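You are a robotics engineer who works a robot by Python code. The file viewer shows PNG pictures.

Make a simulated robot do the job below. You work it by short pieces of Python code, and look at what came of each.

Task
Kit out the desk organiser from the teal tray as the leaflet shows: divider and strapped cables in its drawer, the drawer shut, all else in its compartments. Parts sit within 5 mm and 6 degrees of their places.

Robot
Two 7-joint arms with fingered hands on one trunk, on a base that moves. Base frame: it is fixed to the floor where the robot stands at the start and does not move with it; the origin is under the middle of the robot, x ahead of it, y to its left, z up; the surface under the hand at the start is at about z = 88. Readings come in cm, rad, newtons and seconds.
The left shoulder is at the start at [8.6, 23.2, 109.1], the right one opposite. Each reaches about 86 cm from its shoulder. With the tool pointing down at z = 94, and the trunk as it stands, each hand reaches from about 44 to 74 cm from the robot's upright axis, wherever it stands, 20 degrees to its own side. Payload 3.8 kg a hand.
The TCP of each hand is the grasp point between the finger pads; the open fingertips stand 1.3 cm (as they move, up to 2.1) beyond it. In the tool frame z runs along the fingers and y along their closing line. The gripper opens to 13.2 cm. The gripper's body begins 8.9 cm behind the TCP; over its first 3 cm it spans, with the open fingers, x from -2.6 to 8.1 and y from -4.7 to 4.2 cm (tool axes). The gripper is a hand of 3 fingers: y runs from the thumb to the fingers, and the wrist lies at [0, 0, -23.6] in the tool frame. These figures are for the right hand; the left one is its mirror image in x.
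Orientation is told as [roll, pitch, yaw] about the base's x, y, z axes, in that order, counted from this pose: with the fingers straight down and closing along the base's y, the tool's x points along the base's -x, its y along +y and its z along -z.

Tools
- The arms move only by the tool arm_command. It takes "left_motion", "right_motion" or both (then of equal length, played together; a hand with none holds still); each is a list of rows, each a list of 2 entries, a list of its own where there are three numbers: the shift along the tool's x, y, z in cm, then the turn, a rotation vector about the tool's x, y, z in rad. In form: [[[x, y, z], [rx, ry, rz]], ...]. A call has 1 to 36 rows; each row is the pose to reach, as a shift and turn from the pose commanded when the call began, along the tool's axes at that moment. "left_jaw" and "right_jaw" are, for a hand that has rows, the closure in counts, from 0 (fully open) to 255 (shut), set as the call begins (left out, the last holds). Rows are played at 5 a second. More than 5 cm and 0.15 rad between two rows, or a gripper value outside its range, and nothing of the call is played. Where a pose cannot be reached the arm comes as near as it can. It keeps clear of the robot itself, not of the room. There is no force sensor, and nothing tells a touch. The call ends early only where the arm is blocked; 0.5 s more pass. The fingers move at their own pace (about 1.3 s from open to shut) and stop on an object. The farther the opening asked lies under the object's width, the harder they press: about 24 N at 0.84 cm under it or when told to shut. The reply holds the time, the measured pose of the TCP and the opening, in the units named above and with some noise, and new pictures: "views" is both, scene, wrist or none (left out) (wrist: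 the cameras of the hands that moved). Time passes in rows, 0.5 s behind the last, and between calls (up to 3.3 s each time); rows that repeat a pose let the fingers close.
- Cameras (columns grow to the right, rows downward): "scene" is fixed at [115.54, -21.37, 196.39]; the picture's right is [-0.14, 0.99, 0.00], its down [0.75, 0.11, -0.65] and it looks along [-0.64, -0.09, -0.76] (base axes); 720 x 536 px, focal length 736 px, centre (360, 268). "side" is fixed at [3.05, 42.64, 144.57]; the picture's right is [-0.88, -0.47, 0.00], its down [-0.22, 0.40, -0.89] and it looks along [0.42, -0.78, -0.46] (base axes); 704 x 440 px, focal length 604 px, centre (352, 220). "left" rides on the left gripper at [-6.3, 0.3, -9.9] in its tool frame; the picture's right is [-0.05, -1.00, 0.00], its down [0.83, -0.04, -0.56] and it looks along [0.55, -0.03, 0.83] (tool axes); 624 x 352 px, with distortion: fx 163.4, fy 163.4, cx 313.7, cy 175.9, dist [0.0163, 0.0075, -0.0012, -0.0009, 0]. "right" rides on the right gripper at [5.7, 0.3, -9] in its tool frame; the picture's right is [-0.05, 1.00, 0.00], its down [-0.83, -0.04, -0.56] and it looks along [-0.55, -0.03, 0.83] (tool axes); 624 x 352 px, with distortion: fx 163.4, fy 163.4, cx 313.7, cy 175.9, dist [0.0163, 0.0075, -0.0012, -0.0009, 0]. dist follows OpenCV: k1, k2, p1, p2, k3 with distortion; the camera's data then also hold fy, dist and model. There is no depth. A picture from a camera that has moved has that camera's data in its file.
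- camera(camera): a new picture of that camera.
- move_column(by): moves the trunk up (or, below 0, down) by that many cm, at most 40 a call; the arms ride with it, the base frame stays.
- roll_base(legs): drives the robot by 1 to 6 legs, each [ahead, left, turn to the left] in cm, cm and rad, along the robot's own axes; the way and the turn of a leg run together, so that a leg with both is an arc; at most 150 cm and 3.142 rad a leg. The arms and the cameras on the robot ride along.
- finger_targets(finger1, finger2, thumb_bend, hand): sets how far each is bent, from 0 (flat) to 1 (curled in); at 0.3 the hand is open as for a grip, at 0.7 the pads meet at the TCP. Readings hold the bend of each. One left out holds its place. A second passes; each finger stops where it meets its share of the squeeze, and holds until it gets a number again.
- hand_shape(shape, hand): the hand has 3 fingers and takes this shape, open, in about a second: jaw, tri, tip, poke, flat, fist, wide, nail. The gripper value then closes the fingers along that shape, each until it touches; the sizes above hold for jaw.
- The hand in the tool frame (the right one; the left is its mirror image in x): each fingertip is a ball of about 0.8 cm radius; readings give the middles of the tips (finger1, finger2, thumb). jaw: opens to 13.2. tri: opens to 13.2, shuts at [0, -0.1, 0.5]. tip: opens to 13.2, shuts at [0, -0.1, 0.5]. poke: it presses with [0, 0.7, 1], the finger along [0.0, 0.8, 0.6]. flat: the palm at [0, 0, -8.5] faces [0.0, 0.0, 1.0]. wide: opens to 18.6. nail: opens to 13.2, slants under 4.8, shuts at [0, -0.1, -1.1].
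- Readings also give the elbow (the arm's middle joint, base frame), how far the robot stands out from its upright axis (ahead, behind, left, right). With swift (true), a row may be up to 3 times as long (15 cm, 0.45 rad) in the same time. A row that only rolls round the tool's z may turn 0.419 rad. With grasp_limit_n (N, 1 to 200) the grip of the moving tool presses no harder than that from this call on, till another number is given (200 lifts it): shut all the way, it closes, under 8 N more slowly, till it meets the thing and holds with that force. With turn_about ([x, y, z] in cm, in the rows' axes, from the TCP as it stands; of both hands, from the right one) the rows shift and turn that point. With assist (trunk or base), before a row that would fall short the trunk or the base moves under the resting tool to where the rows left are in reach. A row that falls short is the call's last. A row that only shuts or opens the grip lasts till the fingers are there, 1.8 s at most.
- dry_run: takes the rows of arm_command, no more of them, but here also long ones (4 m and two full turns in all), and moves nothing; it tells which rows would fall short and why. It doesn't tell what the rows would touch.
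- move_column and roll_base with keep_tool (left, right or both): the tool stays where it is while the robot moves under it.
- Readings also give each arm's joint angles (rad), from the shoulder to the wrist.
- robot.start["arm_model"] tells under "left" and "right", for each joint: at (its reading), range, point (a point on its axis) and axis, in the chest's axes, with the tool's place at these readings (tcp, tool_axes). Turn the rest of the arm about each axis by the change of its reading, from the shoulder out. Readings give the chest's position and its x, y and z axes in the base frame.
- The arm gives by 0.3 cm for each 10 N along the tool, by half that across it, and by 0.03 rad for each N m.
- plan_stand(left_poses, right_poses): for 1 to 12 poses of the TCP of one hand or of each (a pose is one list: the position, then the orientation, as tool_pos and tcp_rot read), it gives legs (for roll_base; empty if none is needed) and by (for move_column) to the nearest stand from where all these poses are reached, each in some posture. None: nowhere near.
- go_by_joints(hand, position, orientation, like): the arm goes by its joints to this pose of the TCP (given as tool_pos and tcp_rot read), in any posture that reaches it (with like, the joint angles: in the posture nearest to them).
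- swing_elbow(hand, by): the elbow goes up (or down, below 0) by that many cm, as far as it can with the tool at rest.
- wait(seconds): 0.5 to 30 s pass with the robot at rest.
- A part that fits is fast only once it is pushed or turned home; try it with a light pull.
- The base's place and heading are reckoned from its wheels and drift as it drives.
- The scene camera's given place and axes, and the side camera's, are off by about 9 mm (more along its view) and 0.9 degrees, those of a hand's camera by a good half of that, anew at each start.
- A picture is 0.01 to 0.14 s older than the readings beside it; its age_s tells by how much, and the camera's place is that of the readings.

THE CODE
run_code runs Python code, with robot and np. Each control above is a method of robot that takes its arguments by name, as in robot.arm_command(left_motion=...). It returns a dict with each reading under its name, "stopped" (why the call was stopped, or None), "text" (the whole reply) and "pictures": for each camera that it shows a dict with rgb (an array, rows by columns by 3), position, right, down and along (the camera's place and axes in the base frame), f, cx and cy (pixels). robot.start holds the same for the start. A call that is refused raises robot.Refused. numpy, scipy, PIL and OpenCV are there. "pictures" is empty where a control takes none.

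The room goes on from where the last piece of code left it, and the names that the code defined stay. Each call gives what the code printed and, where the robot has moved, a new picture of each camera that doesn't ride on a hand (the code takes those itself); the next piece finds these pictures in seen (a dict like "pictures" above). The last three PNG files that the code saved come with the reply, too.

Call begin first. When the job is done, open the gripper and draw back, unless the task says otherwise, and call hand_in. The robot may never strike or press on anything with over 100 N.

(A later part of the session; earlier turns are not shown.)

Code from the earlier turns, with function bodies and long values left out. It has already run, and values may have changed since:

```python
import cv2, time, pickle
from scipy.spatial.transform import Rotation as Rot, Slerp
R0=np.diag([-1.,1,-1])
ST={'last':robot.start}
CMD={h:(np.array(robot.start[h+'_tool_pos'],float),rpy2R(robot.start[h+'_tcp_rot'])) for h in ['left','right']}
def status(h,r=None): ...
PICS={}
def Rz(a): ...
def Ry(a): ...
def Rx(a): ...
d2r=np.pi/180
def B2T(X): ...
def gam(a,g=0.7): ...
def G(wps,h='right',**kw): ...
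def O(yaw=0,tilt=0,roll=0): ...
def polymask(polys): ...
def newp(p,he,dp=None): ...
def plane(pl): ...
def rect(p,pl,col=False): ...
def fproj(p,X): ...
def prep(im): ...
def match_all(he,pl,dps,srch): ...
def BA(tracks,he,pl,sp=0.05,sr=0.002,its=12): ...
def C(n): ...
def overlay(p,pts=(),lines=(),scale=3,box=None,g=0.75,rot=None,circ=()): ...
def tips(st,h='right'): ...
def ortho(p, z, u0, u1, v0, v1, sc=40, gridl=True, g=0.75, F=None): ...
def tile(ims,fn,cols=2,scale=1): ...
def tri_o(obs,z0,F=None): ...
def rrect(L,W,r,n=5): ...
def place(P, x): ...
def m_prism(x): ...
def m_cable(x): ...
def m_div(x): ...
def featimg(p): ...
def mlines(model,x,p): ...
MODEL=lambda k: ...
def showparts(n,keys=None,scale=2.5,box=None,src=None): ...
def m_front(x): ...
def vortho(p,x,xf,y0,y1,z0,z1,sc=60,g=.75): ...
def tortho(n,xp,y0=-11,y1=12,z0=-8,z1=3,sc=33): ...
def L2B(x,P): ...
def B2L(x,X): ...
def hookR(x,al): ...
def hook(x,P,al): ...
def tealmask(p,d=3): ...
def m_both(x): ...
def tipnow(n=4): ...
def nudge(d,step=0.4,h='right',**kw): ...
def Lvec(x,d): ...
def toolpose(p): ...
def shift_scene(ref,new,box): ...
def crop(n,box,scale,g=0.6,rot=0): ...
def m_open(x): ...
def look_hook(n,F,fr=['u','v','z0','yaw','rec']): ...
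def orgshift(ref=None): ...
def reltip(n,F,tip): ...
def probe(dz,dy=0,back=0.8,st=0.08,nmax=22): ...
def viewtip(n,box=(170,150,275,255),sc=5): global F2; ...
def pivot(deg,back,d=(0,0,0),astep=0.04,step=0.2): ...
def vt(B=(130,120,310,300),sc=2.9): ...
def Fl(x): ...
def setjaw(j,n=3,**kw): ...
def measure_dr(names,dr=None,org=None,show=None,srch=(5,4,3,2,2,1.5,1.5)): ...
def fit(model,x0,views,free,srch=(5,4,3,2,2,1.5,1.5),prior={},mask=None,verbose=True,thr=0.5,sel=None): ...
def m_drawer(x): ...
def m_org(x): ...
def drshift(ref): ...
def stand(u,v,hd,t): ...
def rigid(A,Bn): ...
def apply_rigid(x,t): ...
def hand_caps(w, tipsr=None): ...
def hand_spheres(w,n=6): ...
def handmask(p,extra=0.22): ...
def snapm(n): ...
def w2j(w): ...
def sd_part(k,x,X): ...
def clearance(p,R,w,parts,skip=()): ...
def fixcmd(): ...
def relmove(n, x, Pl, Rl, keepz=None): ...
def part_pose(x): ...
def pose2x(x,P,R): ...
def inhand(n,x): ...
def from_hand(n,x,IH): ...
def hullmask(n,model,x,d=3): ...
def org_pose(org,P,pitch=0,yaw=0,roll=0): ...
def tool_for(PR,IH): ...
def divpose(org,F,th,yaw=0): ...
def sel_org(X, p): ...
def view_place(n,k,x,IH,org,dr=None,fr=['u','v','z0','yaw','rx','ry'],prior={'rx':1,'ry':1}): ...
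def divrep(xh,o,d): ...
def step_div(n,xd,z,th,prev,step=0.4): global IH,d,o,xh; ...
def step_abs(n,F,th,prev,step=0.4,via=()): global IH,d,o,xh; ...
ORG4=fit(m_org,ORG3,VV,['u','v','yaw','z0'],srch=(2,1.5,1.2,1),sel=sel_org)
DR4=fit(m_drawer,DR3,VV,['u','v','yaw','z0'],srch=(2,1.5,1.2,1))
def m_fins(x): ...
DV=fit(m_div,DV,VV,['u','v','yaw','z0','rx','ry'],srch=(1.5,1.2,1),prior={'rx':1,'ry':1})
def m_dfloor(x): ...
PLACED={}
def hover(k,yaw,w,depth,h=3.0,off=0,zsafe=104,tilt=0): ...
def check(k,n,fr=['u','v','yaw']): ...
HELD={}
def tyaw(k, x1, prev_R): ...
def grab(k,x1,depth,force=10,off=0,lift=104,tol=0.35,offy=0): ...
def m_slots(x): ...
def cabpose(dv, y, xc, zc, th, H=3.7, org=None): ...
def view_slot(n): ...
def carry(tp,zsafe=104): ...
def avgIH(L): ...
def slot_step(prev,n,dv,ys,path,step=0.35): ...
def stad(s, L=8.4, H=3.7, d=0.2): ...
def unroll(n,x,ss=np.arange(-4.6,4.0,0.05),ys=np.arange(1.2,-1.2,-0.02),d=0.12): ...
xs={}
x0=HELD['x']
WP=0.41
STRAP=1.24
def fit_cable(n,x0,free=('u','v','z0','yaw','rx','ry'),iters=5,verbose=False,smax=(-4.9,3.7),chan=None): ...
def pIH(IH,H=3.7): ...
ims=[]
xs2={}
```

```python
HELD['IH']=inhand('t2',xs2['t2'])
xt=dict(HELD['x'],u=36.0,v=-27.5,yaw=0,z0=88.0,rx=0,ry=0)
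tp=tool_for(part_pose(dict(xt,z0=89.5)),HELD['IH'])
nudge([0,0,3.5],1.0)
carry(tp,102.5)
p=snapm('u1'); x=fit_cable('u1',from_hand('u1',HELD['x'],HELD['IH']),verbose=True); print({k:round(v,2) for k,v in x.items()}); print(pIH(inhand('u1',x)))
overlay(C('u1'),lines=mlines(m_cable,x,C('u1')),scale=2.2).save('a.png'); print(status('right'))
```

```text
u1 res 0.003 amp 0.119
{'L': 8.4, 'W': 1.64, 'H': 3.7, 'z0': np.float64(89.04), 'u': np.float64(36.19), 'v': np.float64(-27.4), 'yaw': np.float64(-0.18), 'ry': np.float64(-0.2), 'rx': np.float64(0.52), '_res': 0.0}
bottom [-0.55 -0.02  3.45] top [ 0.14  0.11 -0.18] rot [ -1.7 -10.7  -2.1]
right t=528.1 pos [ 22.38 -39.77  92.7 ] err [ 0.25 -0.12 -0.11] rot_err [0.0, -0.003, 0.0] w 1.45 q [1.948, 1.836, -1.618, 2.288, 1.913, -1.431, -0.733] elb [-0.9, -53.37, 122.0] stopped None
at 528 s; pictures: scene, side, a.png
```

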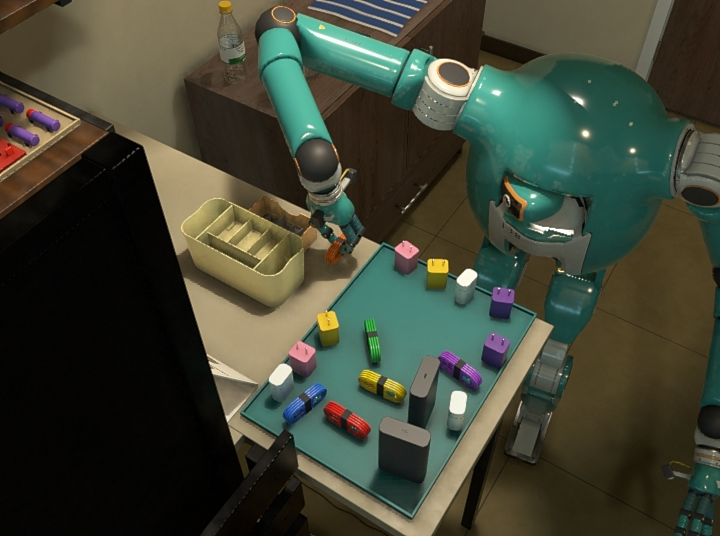

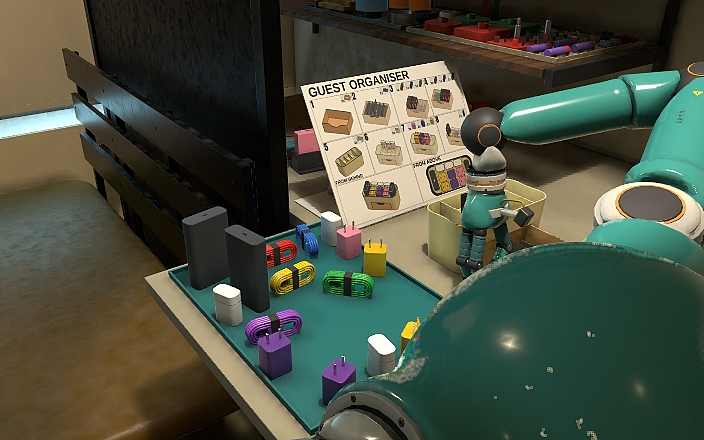

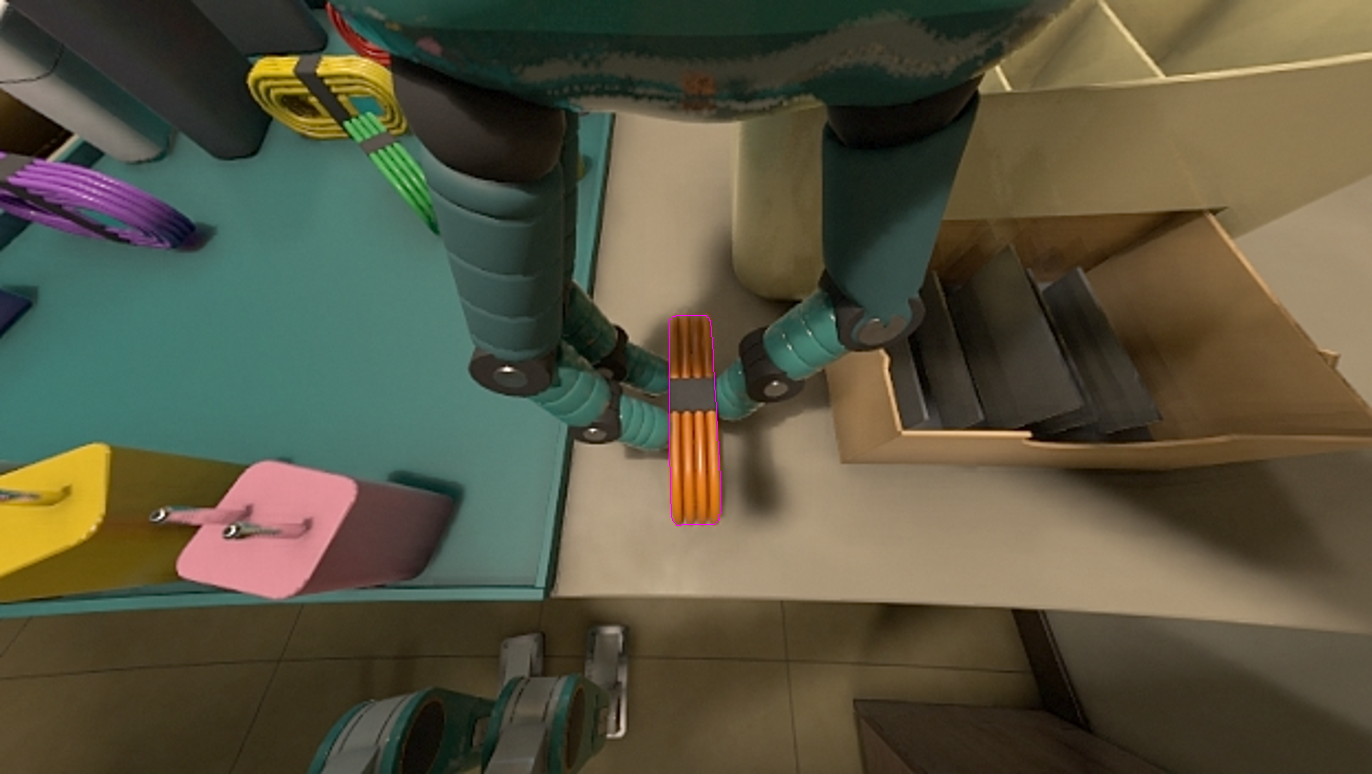

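```python
HELD['IH']=avgIH([HELD['IH'],inhand('u1',x)])
for i,dz in enumerate([0.75,0.2,0.2]):
    nudge([0,0,-dz],0.3); n=f'u{i+2}'; snapm(n); x=fit_cable(n,from_hand(n,HELD['x'],HELD['IH']))
    print(n,round(x['z0'],2),round(toolpose(n)[0][2],2),ST['last']['right_gripper_width'],pIH(inhand(n,x)))
tile([crop(n,(200,90,430,330),3,g=0.7) for n in ['u1','u2','u3','u4']],'a.png')
```

```text
u2 88.38 91.84 1.45 bottom [-0.56 -0.    3.41] top [ 0.16  0.11 -0.22] rot [ -1.5 -11.3  -2. ]
u3 88.06 91.63 1.54 bottom [-0.55 -0.05  3.53] top [ 0.08  0.23 -0.11] rot [-4.2 -9.8 -1.2]
u4 88.14 91.55 1.49 bottom [-0.52 -0.02  3.38] top [ 0.16  0.21 -0.25] rot [ -3.3 -10.5  -1.3]
at 532 s; pictures: scene, side, a.png
```

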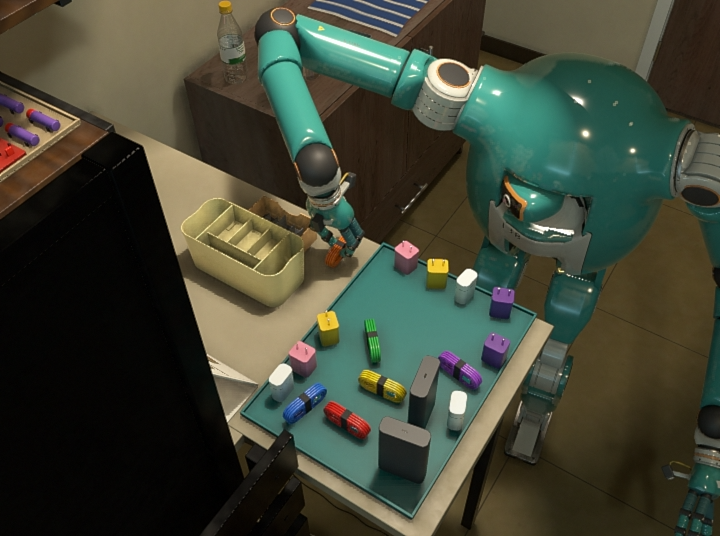

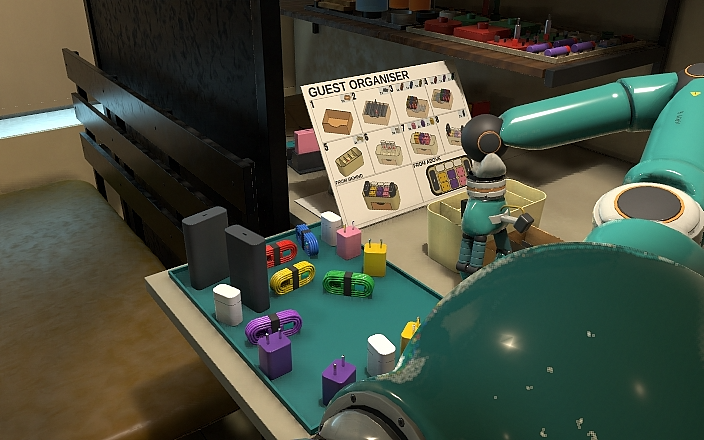

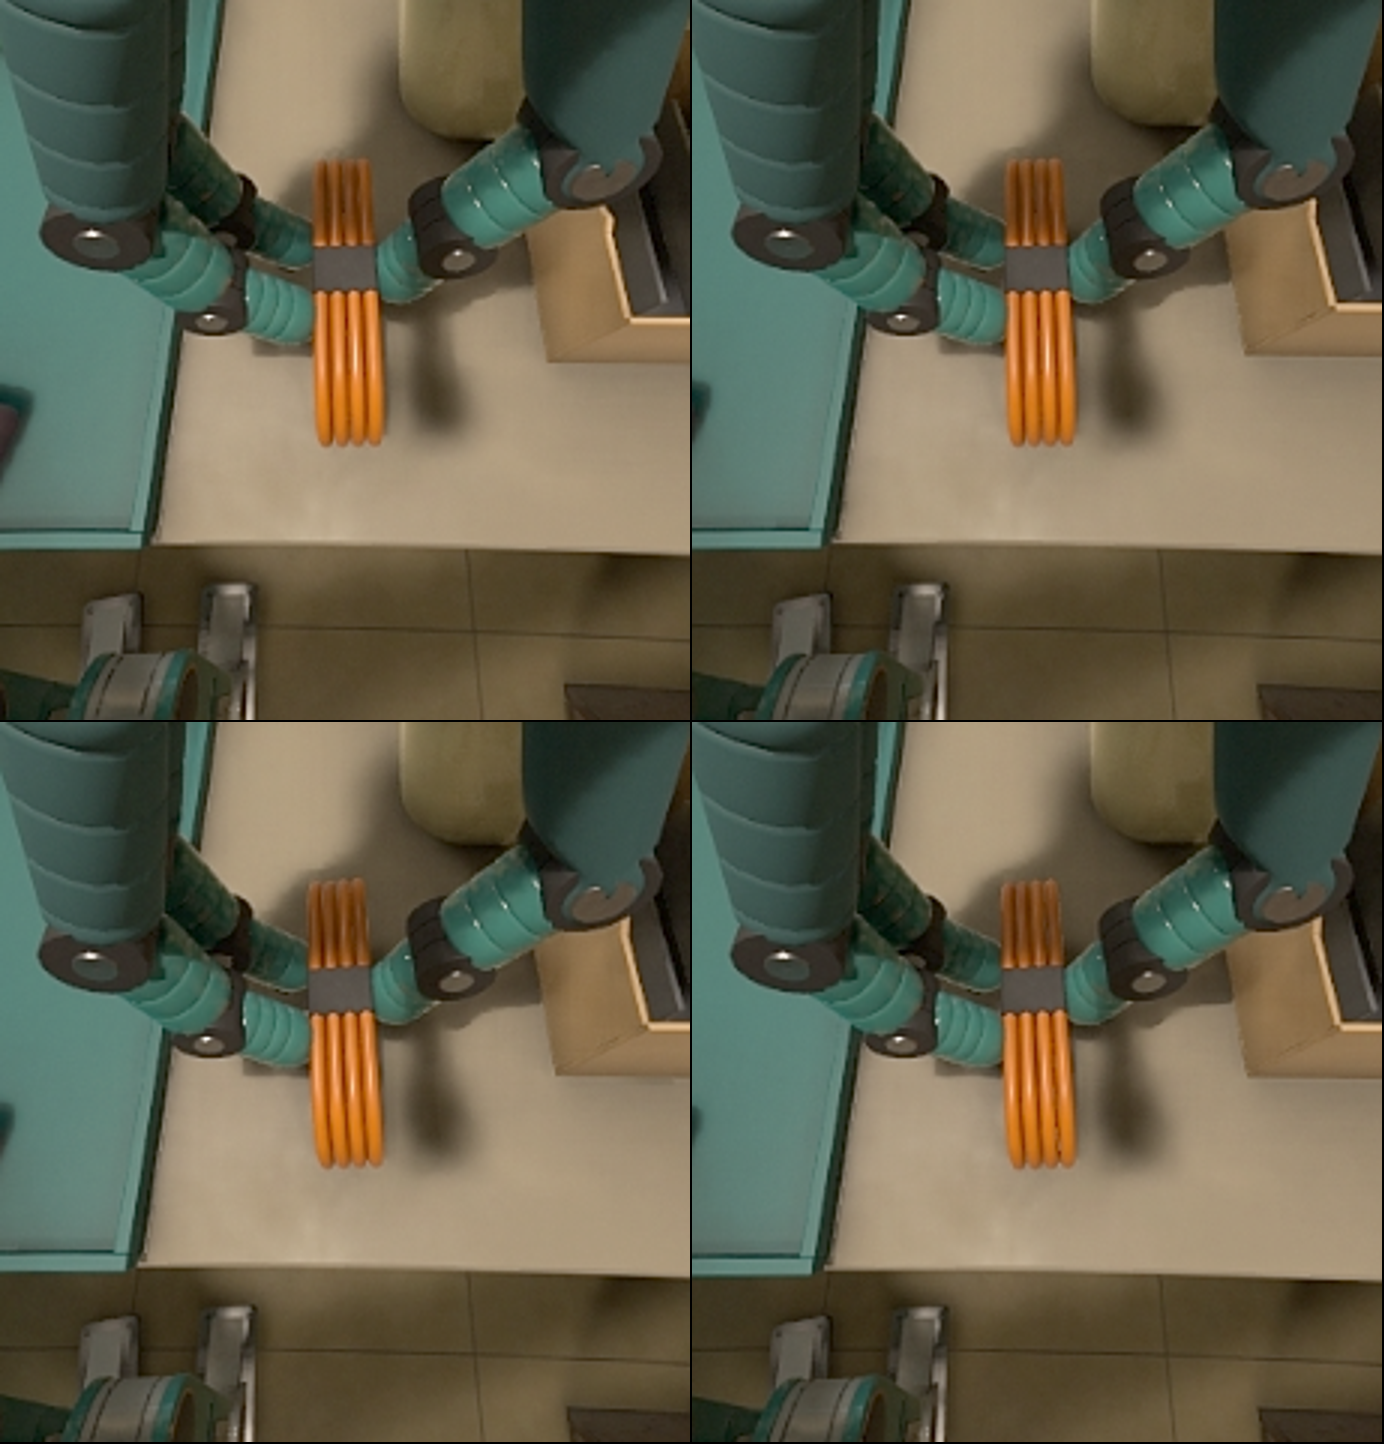

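```python
r=setjaw(w2j(3.2),5); print(r['right_gripper_width'])
snapm('u5'); x=fit_cable('u5',dict(x,rx=0,ry=0),verbose=True); print({k:round(float(v),2) for k,v in x.items()})
xo=dict(x,rx=0,ry=0,z0=88.0)
Rg=O(xo['yaw'],0); G([relmove('u5',None,L2B(xo,[0,0,3.7+0.5]),Rg)],step=0.4,astep=0.05,quiet=True)
snapm('u6'); x=fit_cable('u6',xo,verbose=True); print({k:round(float(v),2) for k,v in x.items()}); print(pIH(inhand('u6',x)))
tile([overlay(C(n),lines=mlines(m_cable,x,C(n)),scale=3,box=(200,90,430,330)) for n in ['u5','u6']],'a.png')
print(ST['last']['text'])
```

```text
3.33
u5 res 0.004 amp 0.118
{'L': 8.4, 'W': 1.64, 'H': 3.7, 'z0': 88.04, 'u': 35.99, 'v': -27.36, 'yaw': 0.38, 'ry': 1.65, 'rx': 1.07, '_res': 0.0}
u6 res 0.004 amp 0.105
{'L': 8.4, 'W': 1.64, 'H': 3.7, 'z0': 88.19, 'u': 36.15, 'v': -27.43, 'yaw': 0.7, 'ry': -0.42, 'rx': 1.71, '_res': 0.0}
bottom [ 0.09 -0.02  3.96] top [ 0.12 -0.13  0.26] rot [ 1.7 -0.5  0.3]
clock: 536.0
left_tool_pos: [57.57, 32.98, 55.29]
left_tcp_rot: [1.024, 0.44, -2.008]
left_gripper_width: 13.17
left_shape: jaw
left_bend: [0.3, 0.3, 0.3]
left_fingertips: [[-1.28, 7.36, 0.52], [1.2, 7.34, 0.44], [0.03, -7.54, 0.32]]
left_joint angles: [-0.012, 0.435, 0.08, 1.37, -0.065, 0.037, 0.056]
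left_elbow: [12.69, 39.43, 83.5]
right_tool_pos: [22.24, -39.54, 92.24]
right_tcp_rot: [0.0, 0.002, -0.406]
right_gripper_width: 3.33
right_shape: jaw
right_bend: [0.6, 0.6, 0.6]
right_fingertips: [[1.29, 2.38, 0.56], [-1.21, 2.38, 0.48], [0.06, -2.48, 0.39]]
right_joint angles: [1.932, 1.92, -1.59, 2.454, 1.735, -1.34, -0.586]
right_elbow: [-3.99, -52.87, 122.28]
trunk travel left (down, up): [-42.0, 6.2]
robot x, y, heading: [3.2, 2.14, -0.343]
stands out: [46.0, 28.0, 51.8, 61.8]
chest position: [5.63, 1.35, 112.21]
chest axes: [[0.8795, -0.3142, -0.3574], [0.3364, 0.9417, 0.0], [0.3365, -0.1202, 0.934]]
at 536 s; pictures: scene, side, a.png
```

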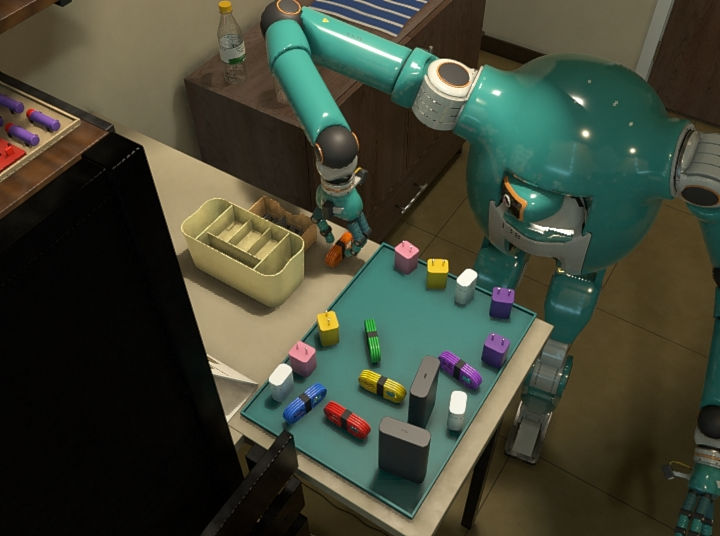

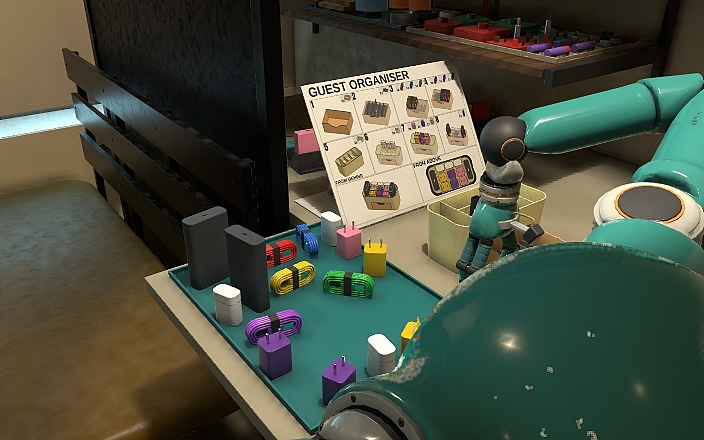

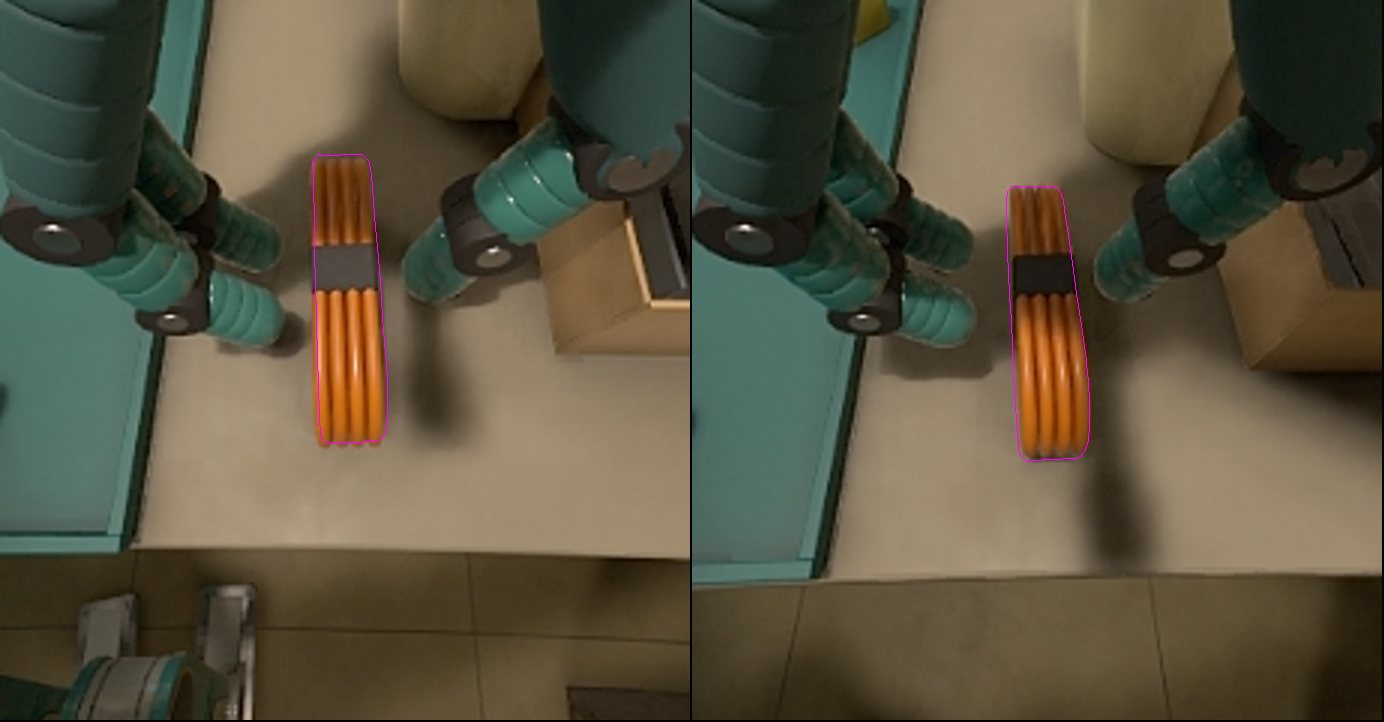

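```python
def fit_div(n,xh=None,dv0=None,verbose=False):
    p=PICS[n]; m=handmask(p)
    if xh is not None: m=m|hullmask(n,m_cable,xh,1)
    for kk,x in PLACED.items():
        if kk.startswith('c_'): m=m|hullmask(n,m_cable,x,2)
    m0=p.get('mask'); p['mask']=m
    dv=fit(m_slots,dv0 or DV,[n],['u','v','yaw','z0'],srch=(3,2,1.5,1.2,1),verbose=verbose,prior={'u':0.05,'z0':0.15,'yaw':0.6,'v':0.4})
    dr=fit(m_drawer,DR4,[n],['u','v','yaw','z0'],srch=(3,2,1.5,1.2,1),verbose=verbose,prior={'z0':0.15,'yaw':0.6})
    p['mask']=m0
    return dv,dr
ims=[]
for n in ['s1','s2','t0','t1','t2']:
    x=xs2.get(n) or fit_cable(n,fit(m_cable,from_hand(n,x0,inhand('t2',xs2['t2'])),[n],['u','v','z0','yaw','rx','ry'],verbose=False,prior={'z0':0.2,'rx':6,'ry':3}))
    dv,dr=fit_div(n,x)
    e=B2L(dv,L2B(x,[[2.35,0,0],[-2.35,0,0],[0,0,3.7]]))
    print(n,'far/near/top in div',e.round(2).tolist(),'div in drawer',B2L(dr,L2B(dv,[0,0,0])).round(2),round(dv['yaw']-dr['yaw'],2),'dv',[round(dv[a]-DV[a],2) for a in('v','yaw','z0')],'dr',[round(dr[a]-DR4[a],2) for a in('u','v','yaw','z0')])
    ims.append(overlay(C(n),lines=mlines(m_cable,x,C(n))+[(L,(0,255,255)) for L in mlines(m_slots,dv,C(n))+mlines(m_drawer,dr,C(n))],scale=5,box=(245,135,405,250)))
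tile(ims[:4],'a.png')
```

```text
s1 far/near/top in div [[1.3, 0.88, 4.3], [-3.26, 0.97, 5.47], [-0.06, 0.95, 8.47]] div in drawer [5.05 0.01 0.87] 0.56 dv [0.0, 0.11, -0.23] dr [0.04, 0.01, 0.09, -0.23]
s2 far/near/top in div [[1.29, 0.92, 3.79], [-3.28, 0.93, 4.88], [-0.15, 1.02, 7.93]] div in drawer [4.96 0.03 0.89] 0.55 dv [-0.04, 0.11, -0.16] dr [0.13, -0.04, 0.09, -0.18]
t0 far/near/top in div [[1.98, 2.0, 3.66], [-2.71, 2.05, 3.94], [-0.16, 1.16, 7.39]] div in drawer [4.92 0.04 0.83] 1.6 dv [-0.02, 0.16, -0.21] dr [0.17, 0.04, -0.9, -0.17]
t1 far/near/top in div [[1.59, 0.9, 3.76], [-3.1, 1.03, 4.12], [-0.47, 1.13, 7.63]] div in drawer [4.97 0.03 0.89] 0.52 dv [0.03, 0.09, -0.17] dr [0.12, 0.03, 0.1, -0.19]
t2 far/near/top in div [[1.53, 0.93, 6.92], [-3.15, 1.04, 7.22], [-0.57, 1.14, 10.76]] div in drawer [4.77 0.02 0.88] 0.49 dv [-0.08, 0.09, -0.04] dr [0.32, -0.09, 0.13, -0.05]
at 536 s; pictures: a.png
```

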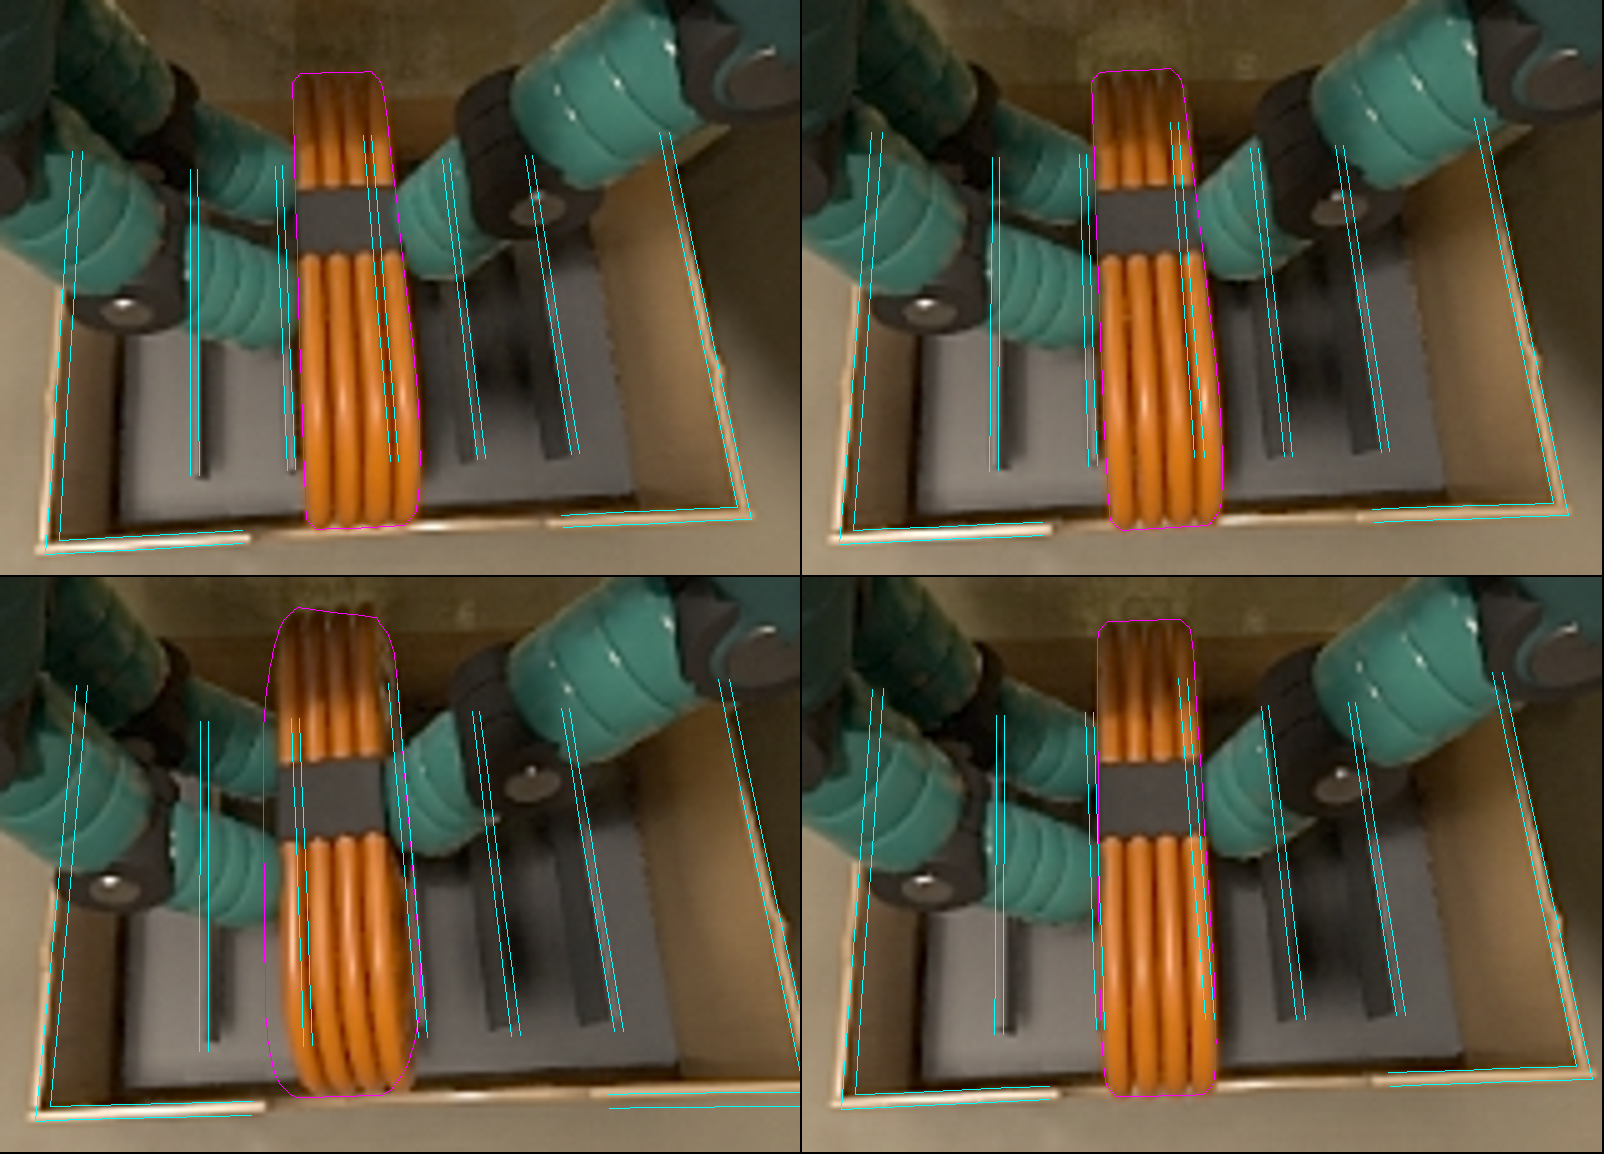

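```python
def sdbox(P,lo,hi):
    lo=np.array(lo,float);hi=np.array(hi,float); q=np.abs(P-(lo+hi)/2)-(hi-lo)/2
    return np.linalg.norm(np.maximum(q,0),axis=1)+np.minimum(q.max(1),0)
def env_sd(X,org=None,dr=None,dv=None,skip=()):
    org=org or ORG4; dr=dr or DR4; dv=dv or DV; out={}
    P=B2L(org,X); out['org']=sdbox(P,[-5.5,-11.4,5.55],[5.5,11.4,10.05])
    P=B2L(dr,X); P=P-np.c_[0*P[:,:2],dr['sl']*P[:,0]]; h=dr['dh']; w=dr['dw']/2; Q=P.copy(); Q[:,1]=abs(Q[:,1])
    out['side']=sdbox(Q,[0,w-.22,0],[9.85,w,h]); out['back']=sdbox(P,[9.63,-w,0],[9.85,w,h])
    out['front']=np.minimum.reduce([sdbox(Q,[0,2.5,0],[.22,w,h]),sdbox(Q,[0,1.8,0],[.22,w,h-.4]),sdbox(Q,[0,1.0,0],[.22,w,h-.8]),sdbox(Q,[0,0,0],[.22,w,h-1.15])])
    P=B2L(dv,X); a=dv['fl']/2
    out['tall']=sdbox(P,[-a,-.08,0],[a,.08,dv['H']]); out['low']=np.minimum.reduce([sdbox(P,[-a,k*dv['p']-.08,0],[a,k*dv['p']+.08,dv['h']]) for k in(-2,-1,1,2)])
    for k,x in PLACED.items():
        if k.startswith('c_') and k not in skip: out[k]=sd_part(k,x,X)
    return out
def hand_env(p,R,w,**kw):
    S=hand_spheres(w,12); X=S[:,:3]@R.T+p
    o={k:round(float((v-S[:,3]).min()),2) for k,v in env_sd(X,**kw).items()}
    return dict(sorted(o.items(),key=lambda a:a[1])[:3])
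def cable_env(PR,**kw):
    t=np.linspace(-np.pi/2,np.pi/2,40); o=np.vstack([np.c_[s*(2.35+1.85*np.cos(t)),1.85+1.85*np.sin(t)] for s in(1,-1)])
    P=np.vstack([np.c_[o[:,0],np.full(len(o),y),o[:,1]] for y in(-.82,0,.82)]); X=P@PR[1].T+PR[0]
    return {k:round(float(v.min()),2) for k,v in env_sd(X,**kw).items() if k in('org','front','back')}
def hold_fit(n,IH=None):
    snapm(n); x=fit_cable(n,from_hand(n,HELD['x'],IH or HELD['IH'])); return x,inhand(n,x)
def grip_cable(k,n,x,depth=0.55,force=10,lift=102.5,ty=0.08):
    # n,x: picture and fit with the open hand around the cable
    for i in range(3):
        IH=inhand(n,x); top=IH[0]+IH[1]@[0,0,3.7]; e=top-[0,ty,0.47-depth]; yw=Rot.from_matrix(R0@IH[1]).as_rotvec()[2]/d2r
        print('   top in hand',top.round(2),'yaw',round(yw,1))
        if abs(e[0])<0.25 and abs(e[1])<0.09 and abs(e[2])<0.1 and abs(yw)<1.5: break
        p,R=CMD['right']; G([(p+R@e,Rz(yw*d2r)@R)],step=0.3,quiet=True)
        n=k+f'_g{i}'; snapm(n); x=fit_cable(n,dict(x,rx=0,ry=0)); x=dict(x,rx=0,ry=0) if False else x
    IH=inhand(n,x); HELD.update(k=k,x=x,IH=IH,IHg=IH)
    r=setjaw(255,7,grasp_limit_n=force); print('width',r['right_gripper_width'])
    nudge([0,0,1.2],0.4); x1,IH1=hold_fit(k+'_l0'); print('   before',pIH(IH)); print('   lifted',pIH(IH1))
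    nudge([0,0,lift-CMD['right'][0][2]],1.5); x2,IH2=hold_fit(k+'_l',IH1); print('   high  ',pIH(IH2),'w',ST['last']['right_gripper_width'])
    HELD['IH']=avgIH([IH1,IH2])
    return [overlay(C(m),lines=mlines(m_cable,y,C(m)),scale=3,box=(200,90,430,330)) for m,y in[(n,x),(k+'_l',x2)]]
tile(grip_cable('c_orange','u6',x),'a.png')
for q in [(-9.9,8.2,12),(-9.8,7.0,12),(-9.75,6.4,12),(-9.65,5.8,12),(-9.5,5.2,12),(-9.3,4.6,10),(-9.15,4.1,6),(-9.1,3.75,3)]:
    PR=cabpose(DV,1.045,*q); tp=tool_for(PR,HELD['IH']); print(q,cable_env(PR),hand_env(*tp,1.5))
```

```text
top in hand [ -1.95 -12.29  -7.31] yaw -3.2
   top in hand [-0.03 -0.08 -0.15] yaw 3.6
   top in hand [-0.1   1.51  0.18] yaw -0.7
width 0.0
   before bottom [0.63 0.91 2.64] top [ 0.55  0.42 -1.03] rot [7.7 1.3 0.2]
   lifted bottom [0.47 1.45 2.52] top [ 1.22  0.05 -0.82] rot [ 21.8 -13.1   5.8]
   high   bottom [1.15 0.11 1.87] top [ 1.17  0.14 -1.83] rot [-0.5 -0.2 -1. ] w 0.0
(-9.9, 8.2, 12) {'org': 0.25, 'back': 2.82, 'front': 1.51} {'org': 1.28, 'tall': 3.3, 'back': 3.49}
(-9.8, 7.0, 12) {'org': 0.15, 'back': 1.91, 'front': 0.79} {'org': 1.18, 'tall': 2.31, 'back': 2.68}
(-9.75, 6.4, 12) {'org': 0.1, 'back': 1.54, 'front': 0.44} {'org': 1.13, 'tall': 1.79, 'side': 2.29}
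(-9.65, 5.8, 12) {'org': 0.0, 'back': 1.18, 'front': 0.25} {'org': 1.03, 'tall': 1.24, 'side': 1.88}
(-9.5, 5.2, 12) {'org': -0.15, 'back': 0.88, 'front': 0.27} {'tall': 0.73, 'org': 0.88, 'low': 1.38}
(-9.3, 4.6, 10) {'org': -0.17, 'back': 0.62, 'front': 0.45} {'tall': 0.29, 'org': 0.59, 'low': 0.77}
(-9.15, 4.1, 6) {'org': 0.0, 'back': 0.44, 'front': 0.58} {'tall': 0.09, 'org': 0.17, 'low': 0.19}
(-9.1, 3.75, 3) {'org': 0.25, 'back': 0.38, 'front': 0.62} {'low': -0.28, 'org': -0.22, 'tall': 0.09}
at 556 s; pictures: scene, side, a.png
```

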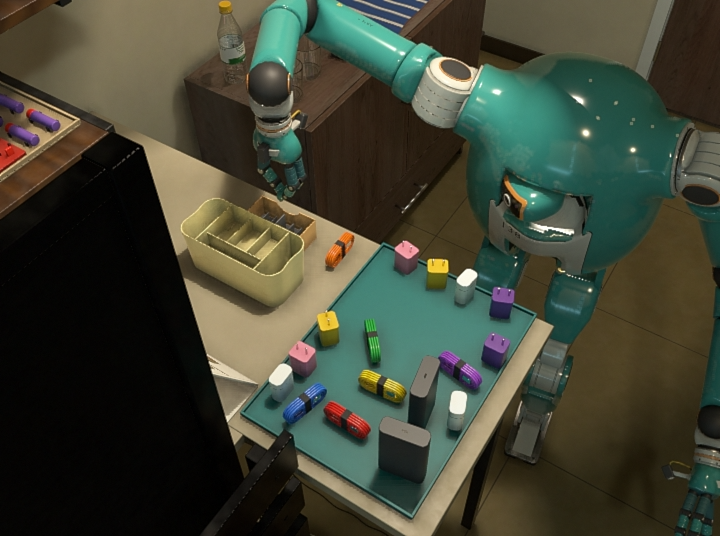

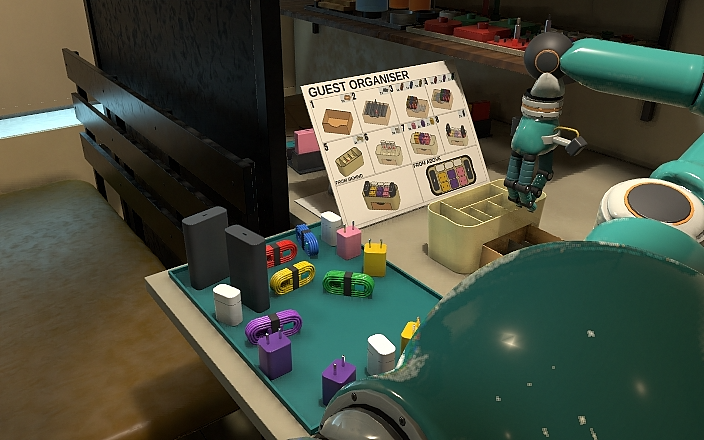

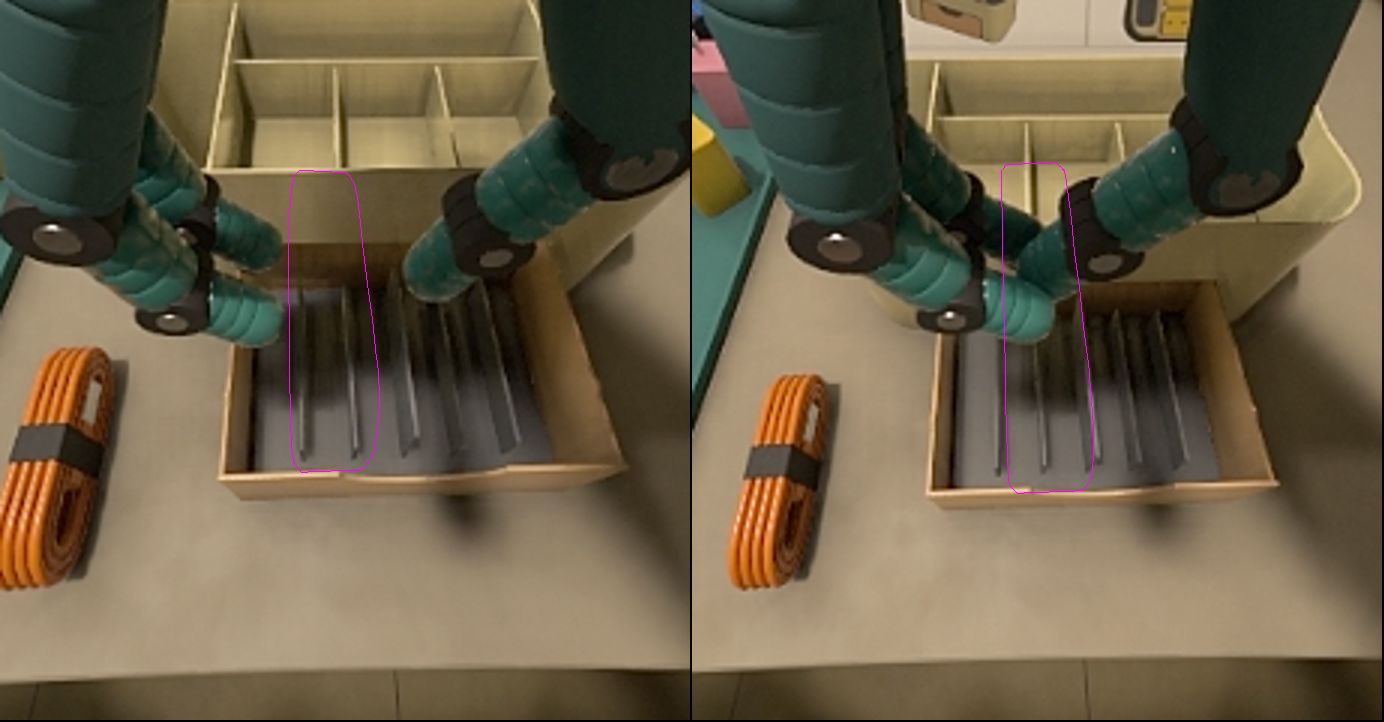

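```python
HELD['k']=None
print(orgshift())
names=[]
fixcmd()
for i,(X,Y,Z,yw,tl) in enumerate([(-9.5,0,14.5,0,0),(-9.5,-4,14.5,0,0),(-9.5,4,14.5,0,0),(-3,3,15.5,0,0),(-3,-3,15.5,0,0),(-12,0,12,0,0),(-7,9,13.5,0,0)]):
    G([(L2B(ORG4,[X,Y,Z]),O(ORG4['yaw']+yw,tl))],step=1.5,jaw=w2j(7),quiet=True); n=f'w{i}'; snapm(n); names.append(n)
def sel_org2(X,p):
    o=B2L(ORG4,p['position']); L=B2L(ORG4,X); t=(-5.3-o[0])/(L[:,0]-o[0]+1e-9); z=o[2]+t*(L[:,2]-o[2])
    return ~((o[0]<-5.3)&(L[:,0]>-5.0)&(z<10.2))
ORG5=fit(m_org,ORG4,names[:5]+names[6:],['u','v','yaw'],srch=(3,2,1.5,1.2,1),sel=sel_org2)
DR5=fit(m_drawer,DR4,names,['u','v','yaw','z0'],srch=(3,2,1.5,1.2,1))
DV5=fit(m_div,DV,names[:3]+names[5:6],['u','v','yaw','z0'],srch=(2,1.5,1.2,1))
print('was',[[round(d[a],2) for a in('u','v','yaw','z0')] for d in(ORG4,DR4,DV)])
for n in names:
    o=fit(m_org,ORG5,[n],['u','v','yaw'],srch=(2,1.5,1.2,1),sel=sel_org2,verbose=False); d=fit(m_drawer,DR5,[n],['u','v','yaw'],srch=(2,1.5,1.2,1),verbose=False)
    print(n,B2L(o,L2B(d,[0,0,0])).round(2),round(d['yaw']-o['yaw'],2),[round(o[a],2) for a in('u','v','yaw')])
tile([overlay(C(n),lines=mlines(m_org,ORG5,C(n))+[(L,(0,255,255)) for L in mlines(m_drawer,DR5,C(n))+mlines(m_div,DV5,C(n))],scale=3.2,box=(190,70,440,290)) for n in ['w0','w3','w5','w6']],'a.png')
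```

```text
[-1.75  1.5  -1.82  1.52]
{'u': 48.25, 'v': -41.06, 'yaw': -1.84} n 5467 med 0.4 sd [0.   0.01 0.04]
{'u': 34.15, 'v': -40.82, 'yaw': -0.97, 'z0': 87.89} n 1769 med 0.34 sd [0.01 0.01 0.06 0.01]
{'u': 39.26, 'v': -41.03, 'yaw': -0.95, 'z0': 88.53} n 2289 med 0.3 sd [0.01 0.01 0.12 0.03]
was [[48.19, -40.98, -2.17, 88.0], [34.04, -40.67, -2.03, 87.89], [39.12, -40.82, -1.5, 88.76]]
w0 [-14.07  -0.2   -0.12] 0.92 [48.21, -41.01, -2.0]
w1 [-14.02  -0.15  -0.12] 0.93 [48.29, -41.17, -1.91]
w2 [-14.1   -0.26  -0.12] 1.22 [48.24, -41.11, -2.24]
w3 [-14.11  -0.17  -0.12] 0.94 [48.24, -41.03, -1.45]
w4 [-14.1   -0.17  -0.12] 1.16 [48.26, -41.05, -1.76]
w5 [-13.99   0.08  -0.12] -0.16 [48.3, -41.19, -0.81]
w6 [-14.11  -0.17  -0.12] 0.81 [48.26, -41.11, -1.8]
at 569 s; pictures: scene, side, a.png
```

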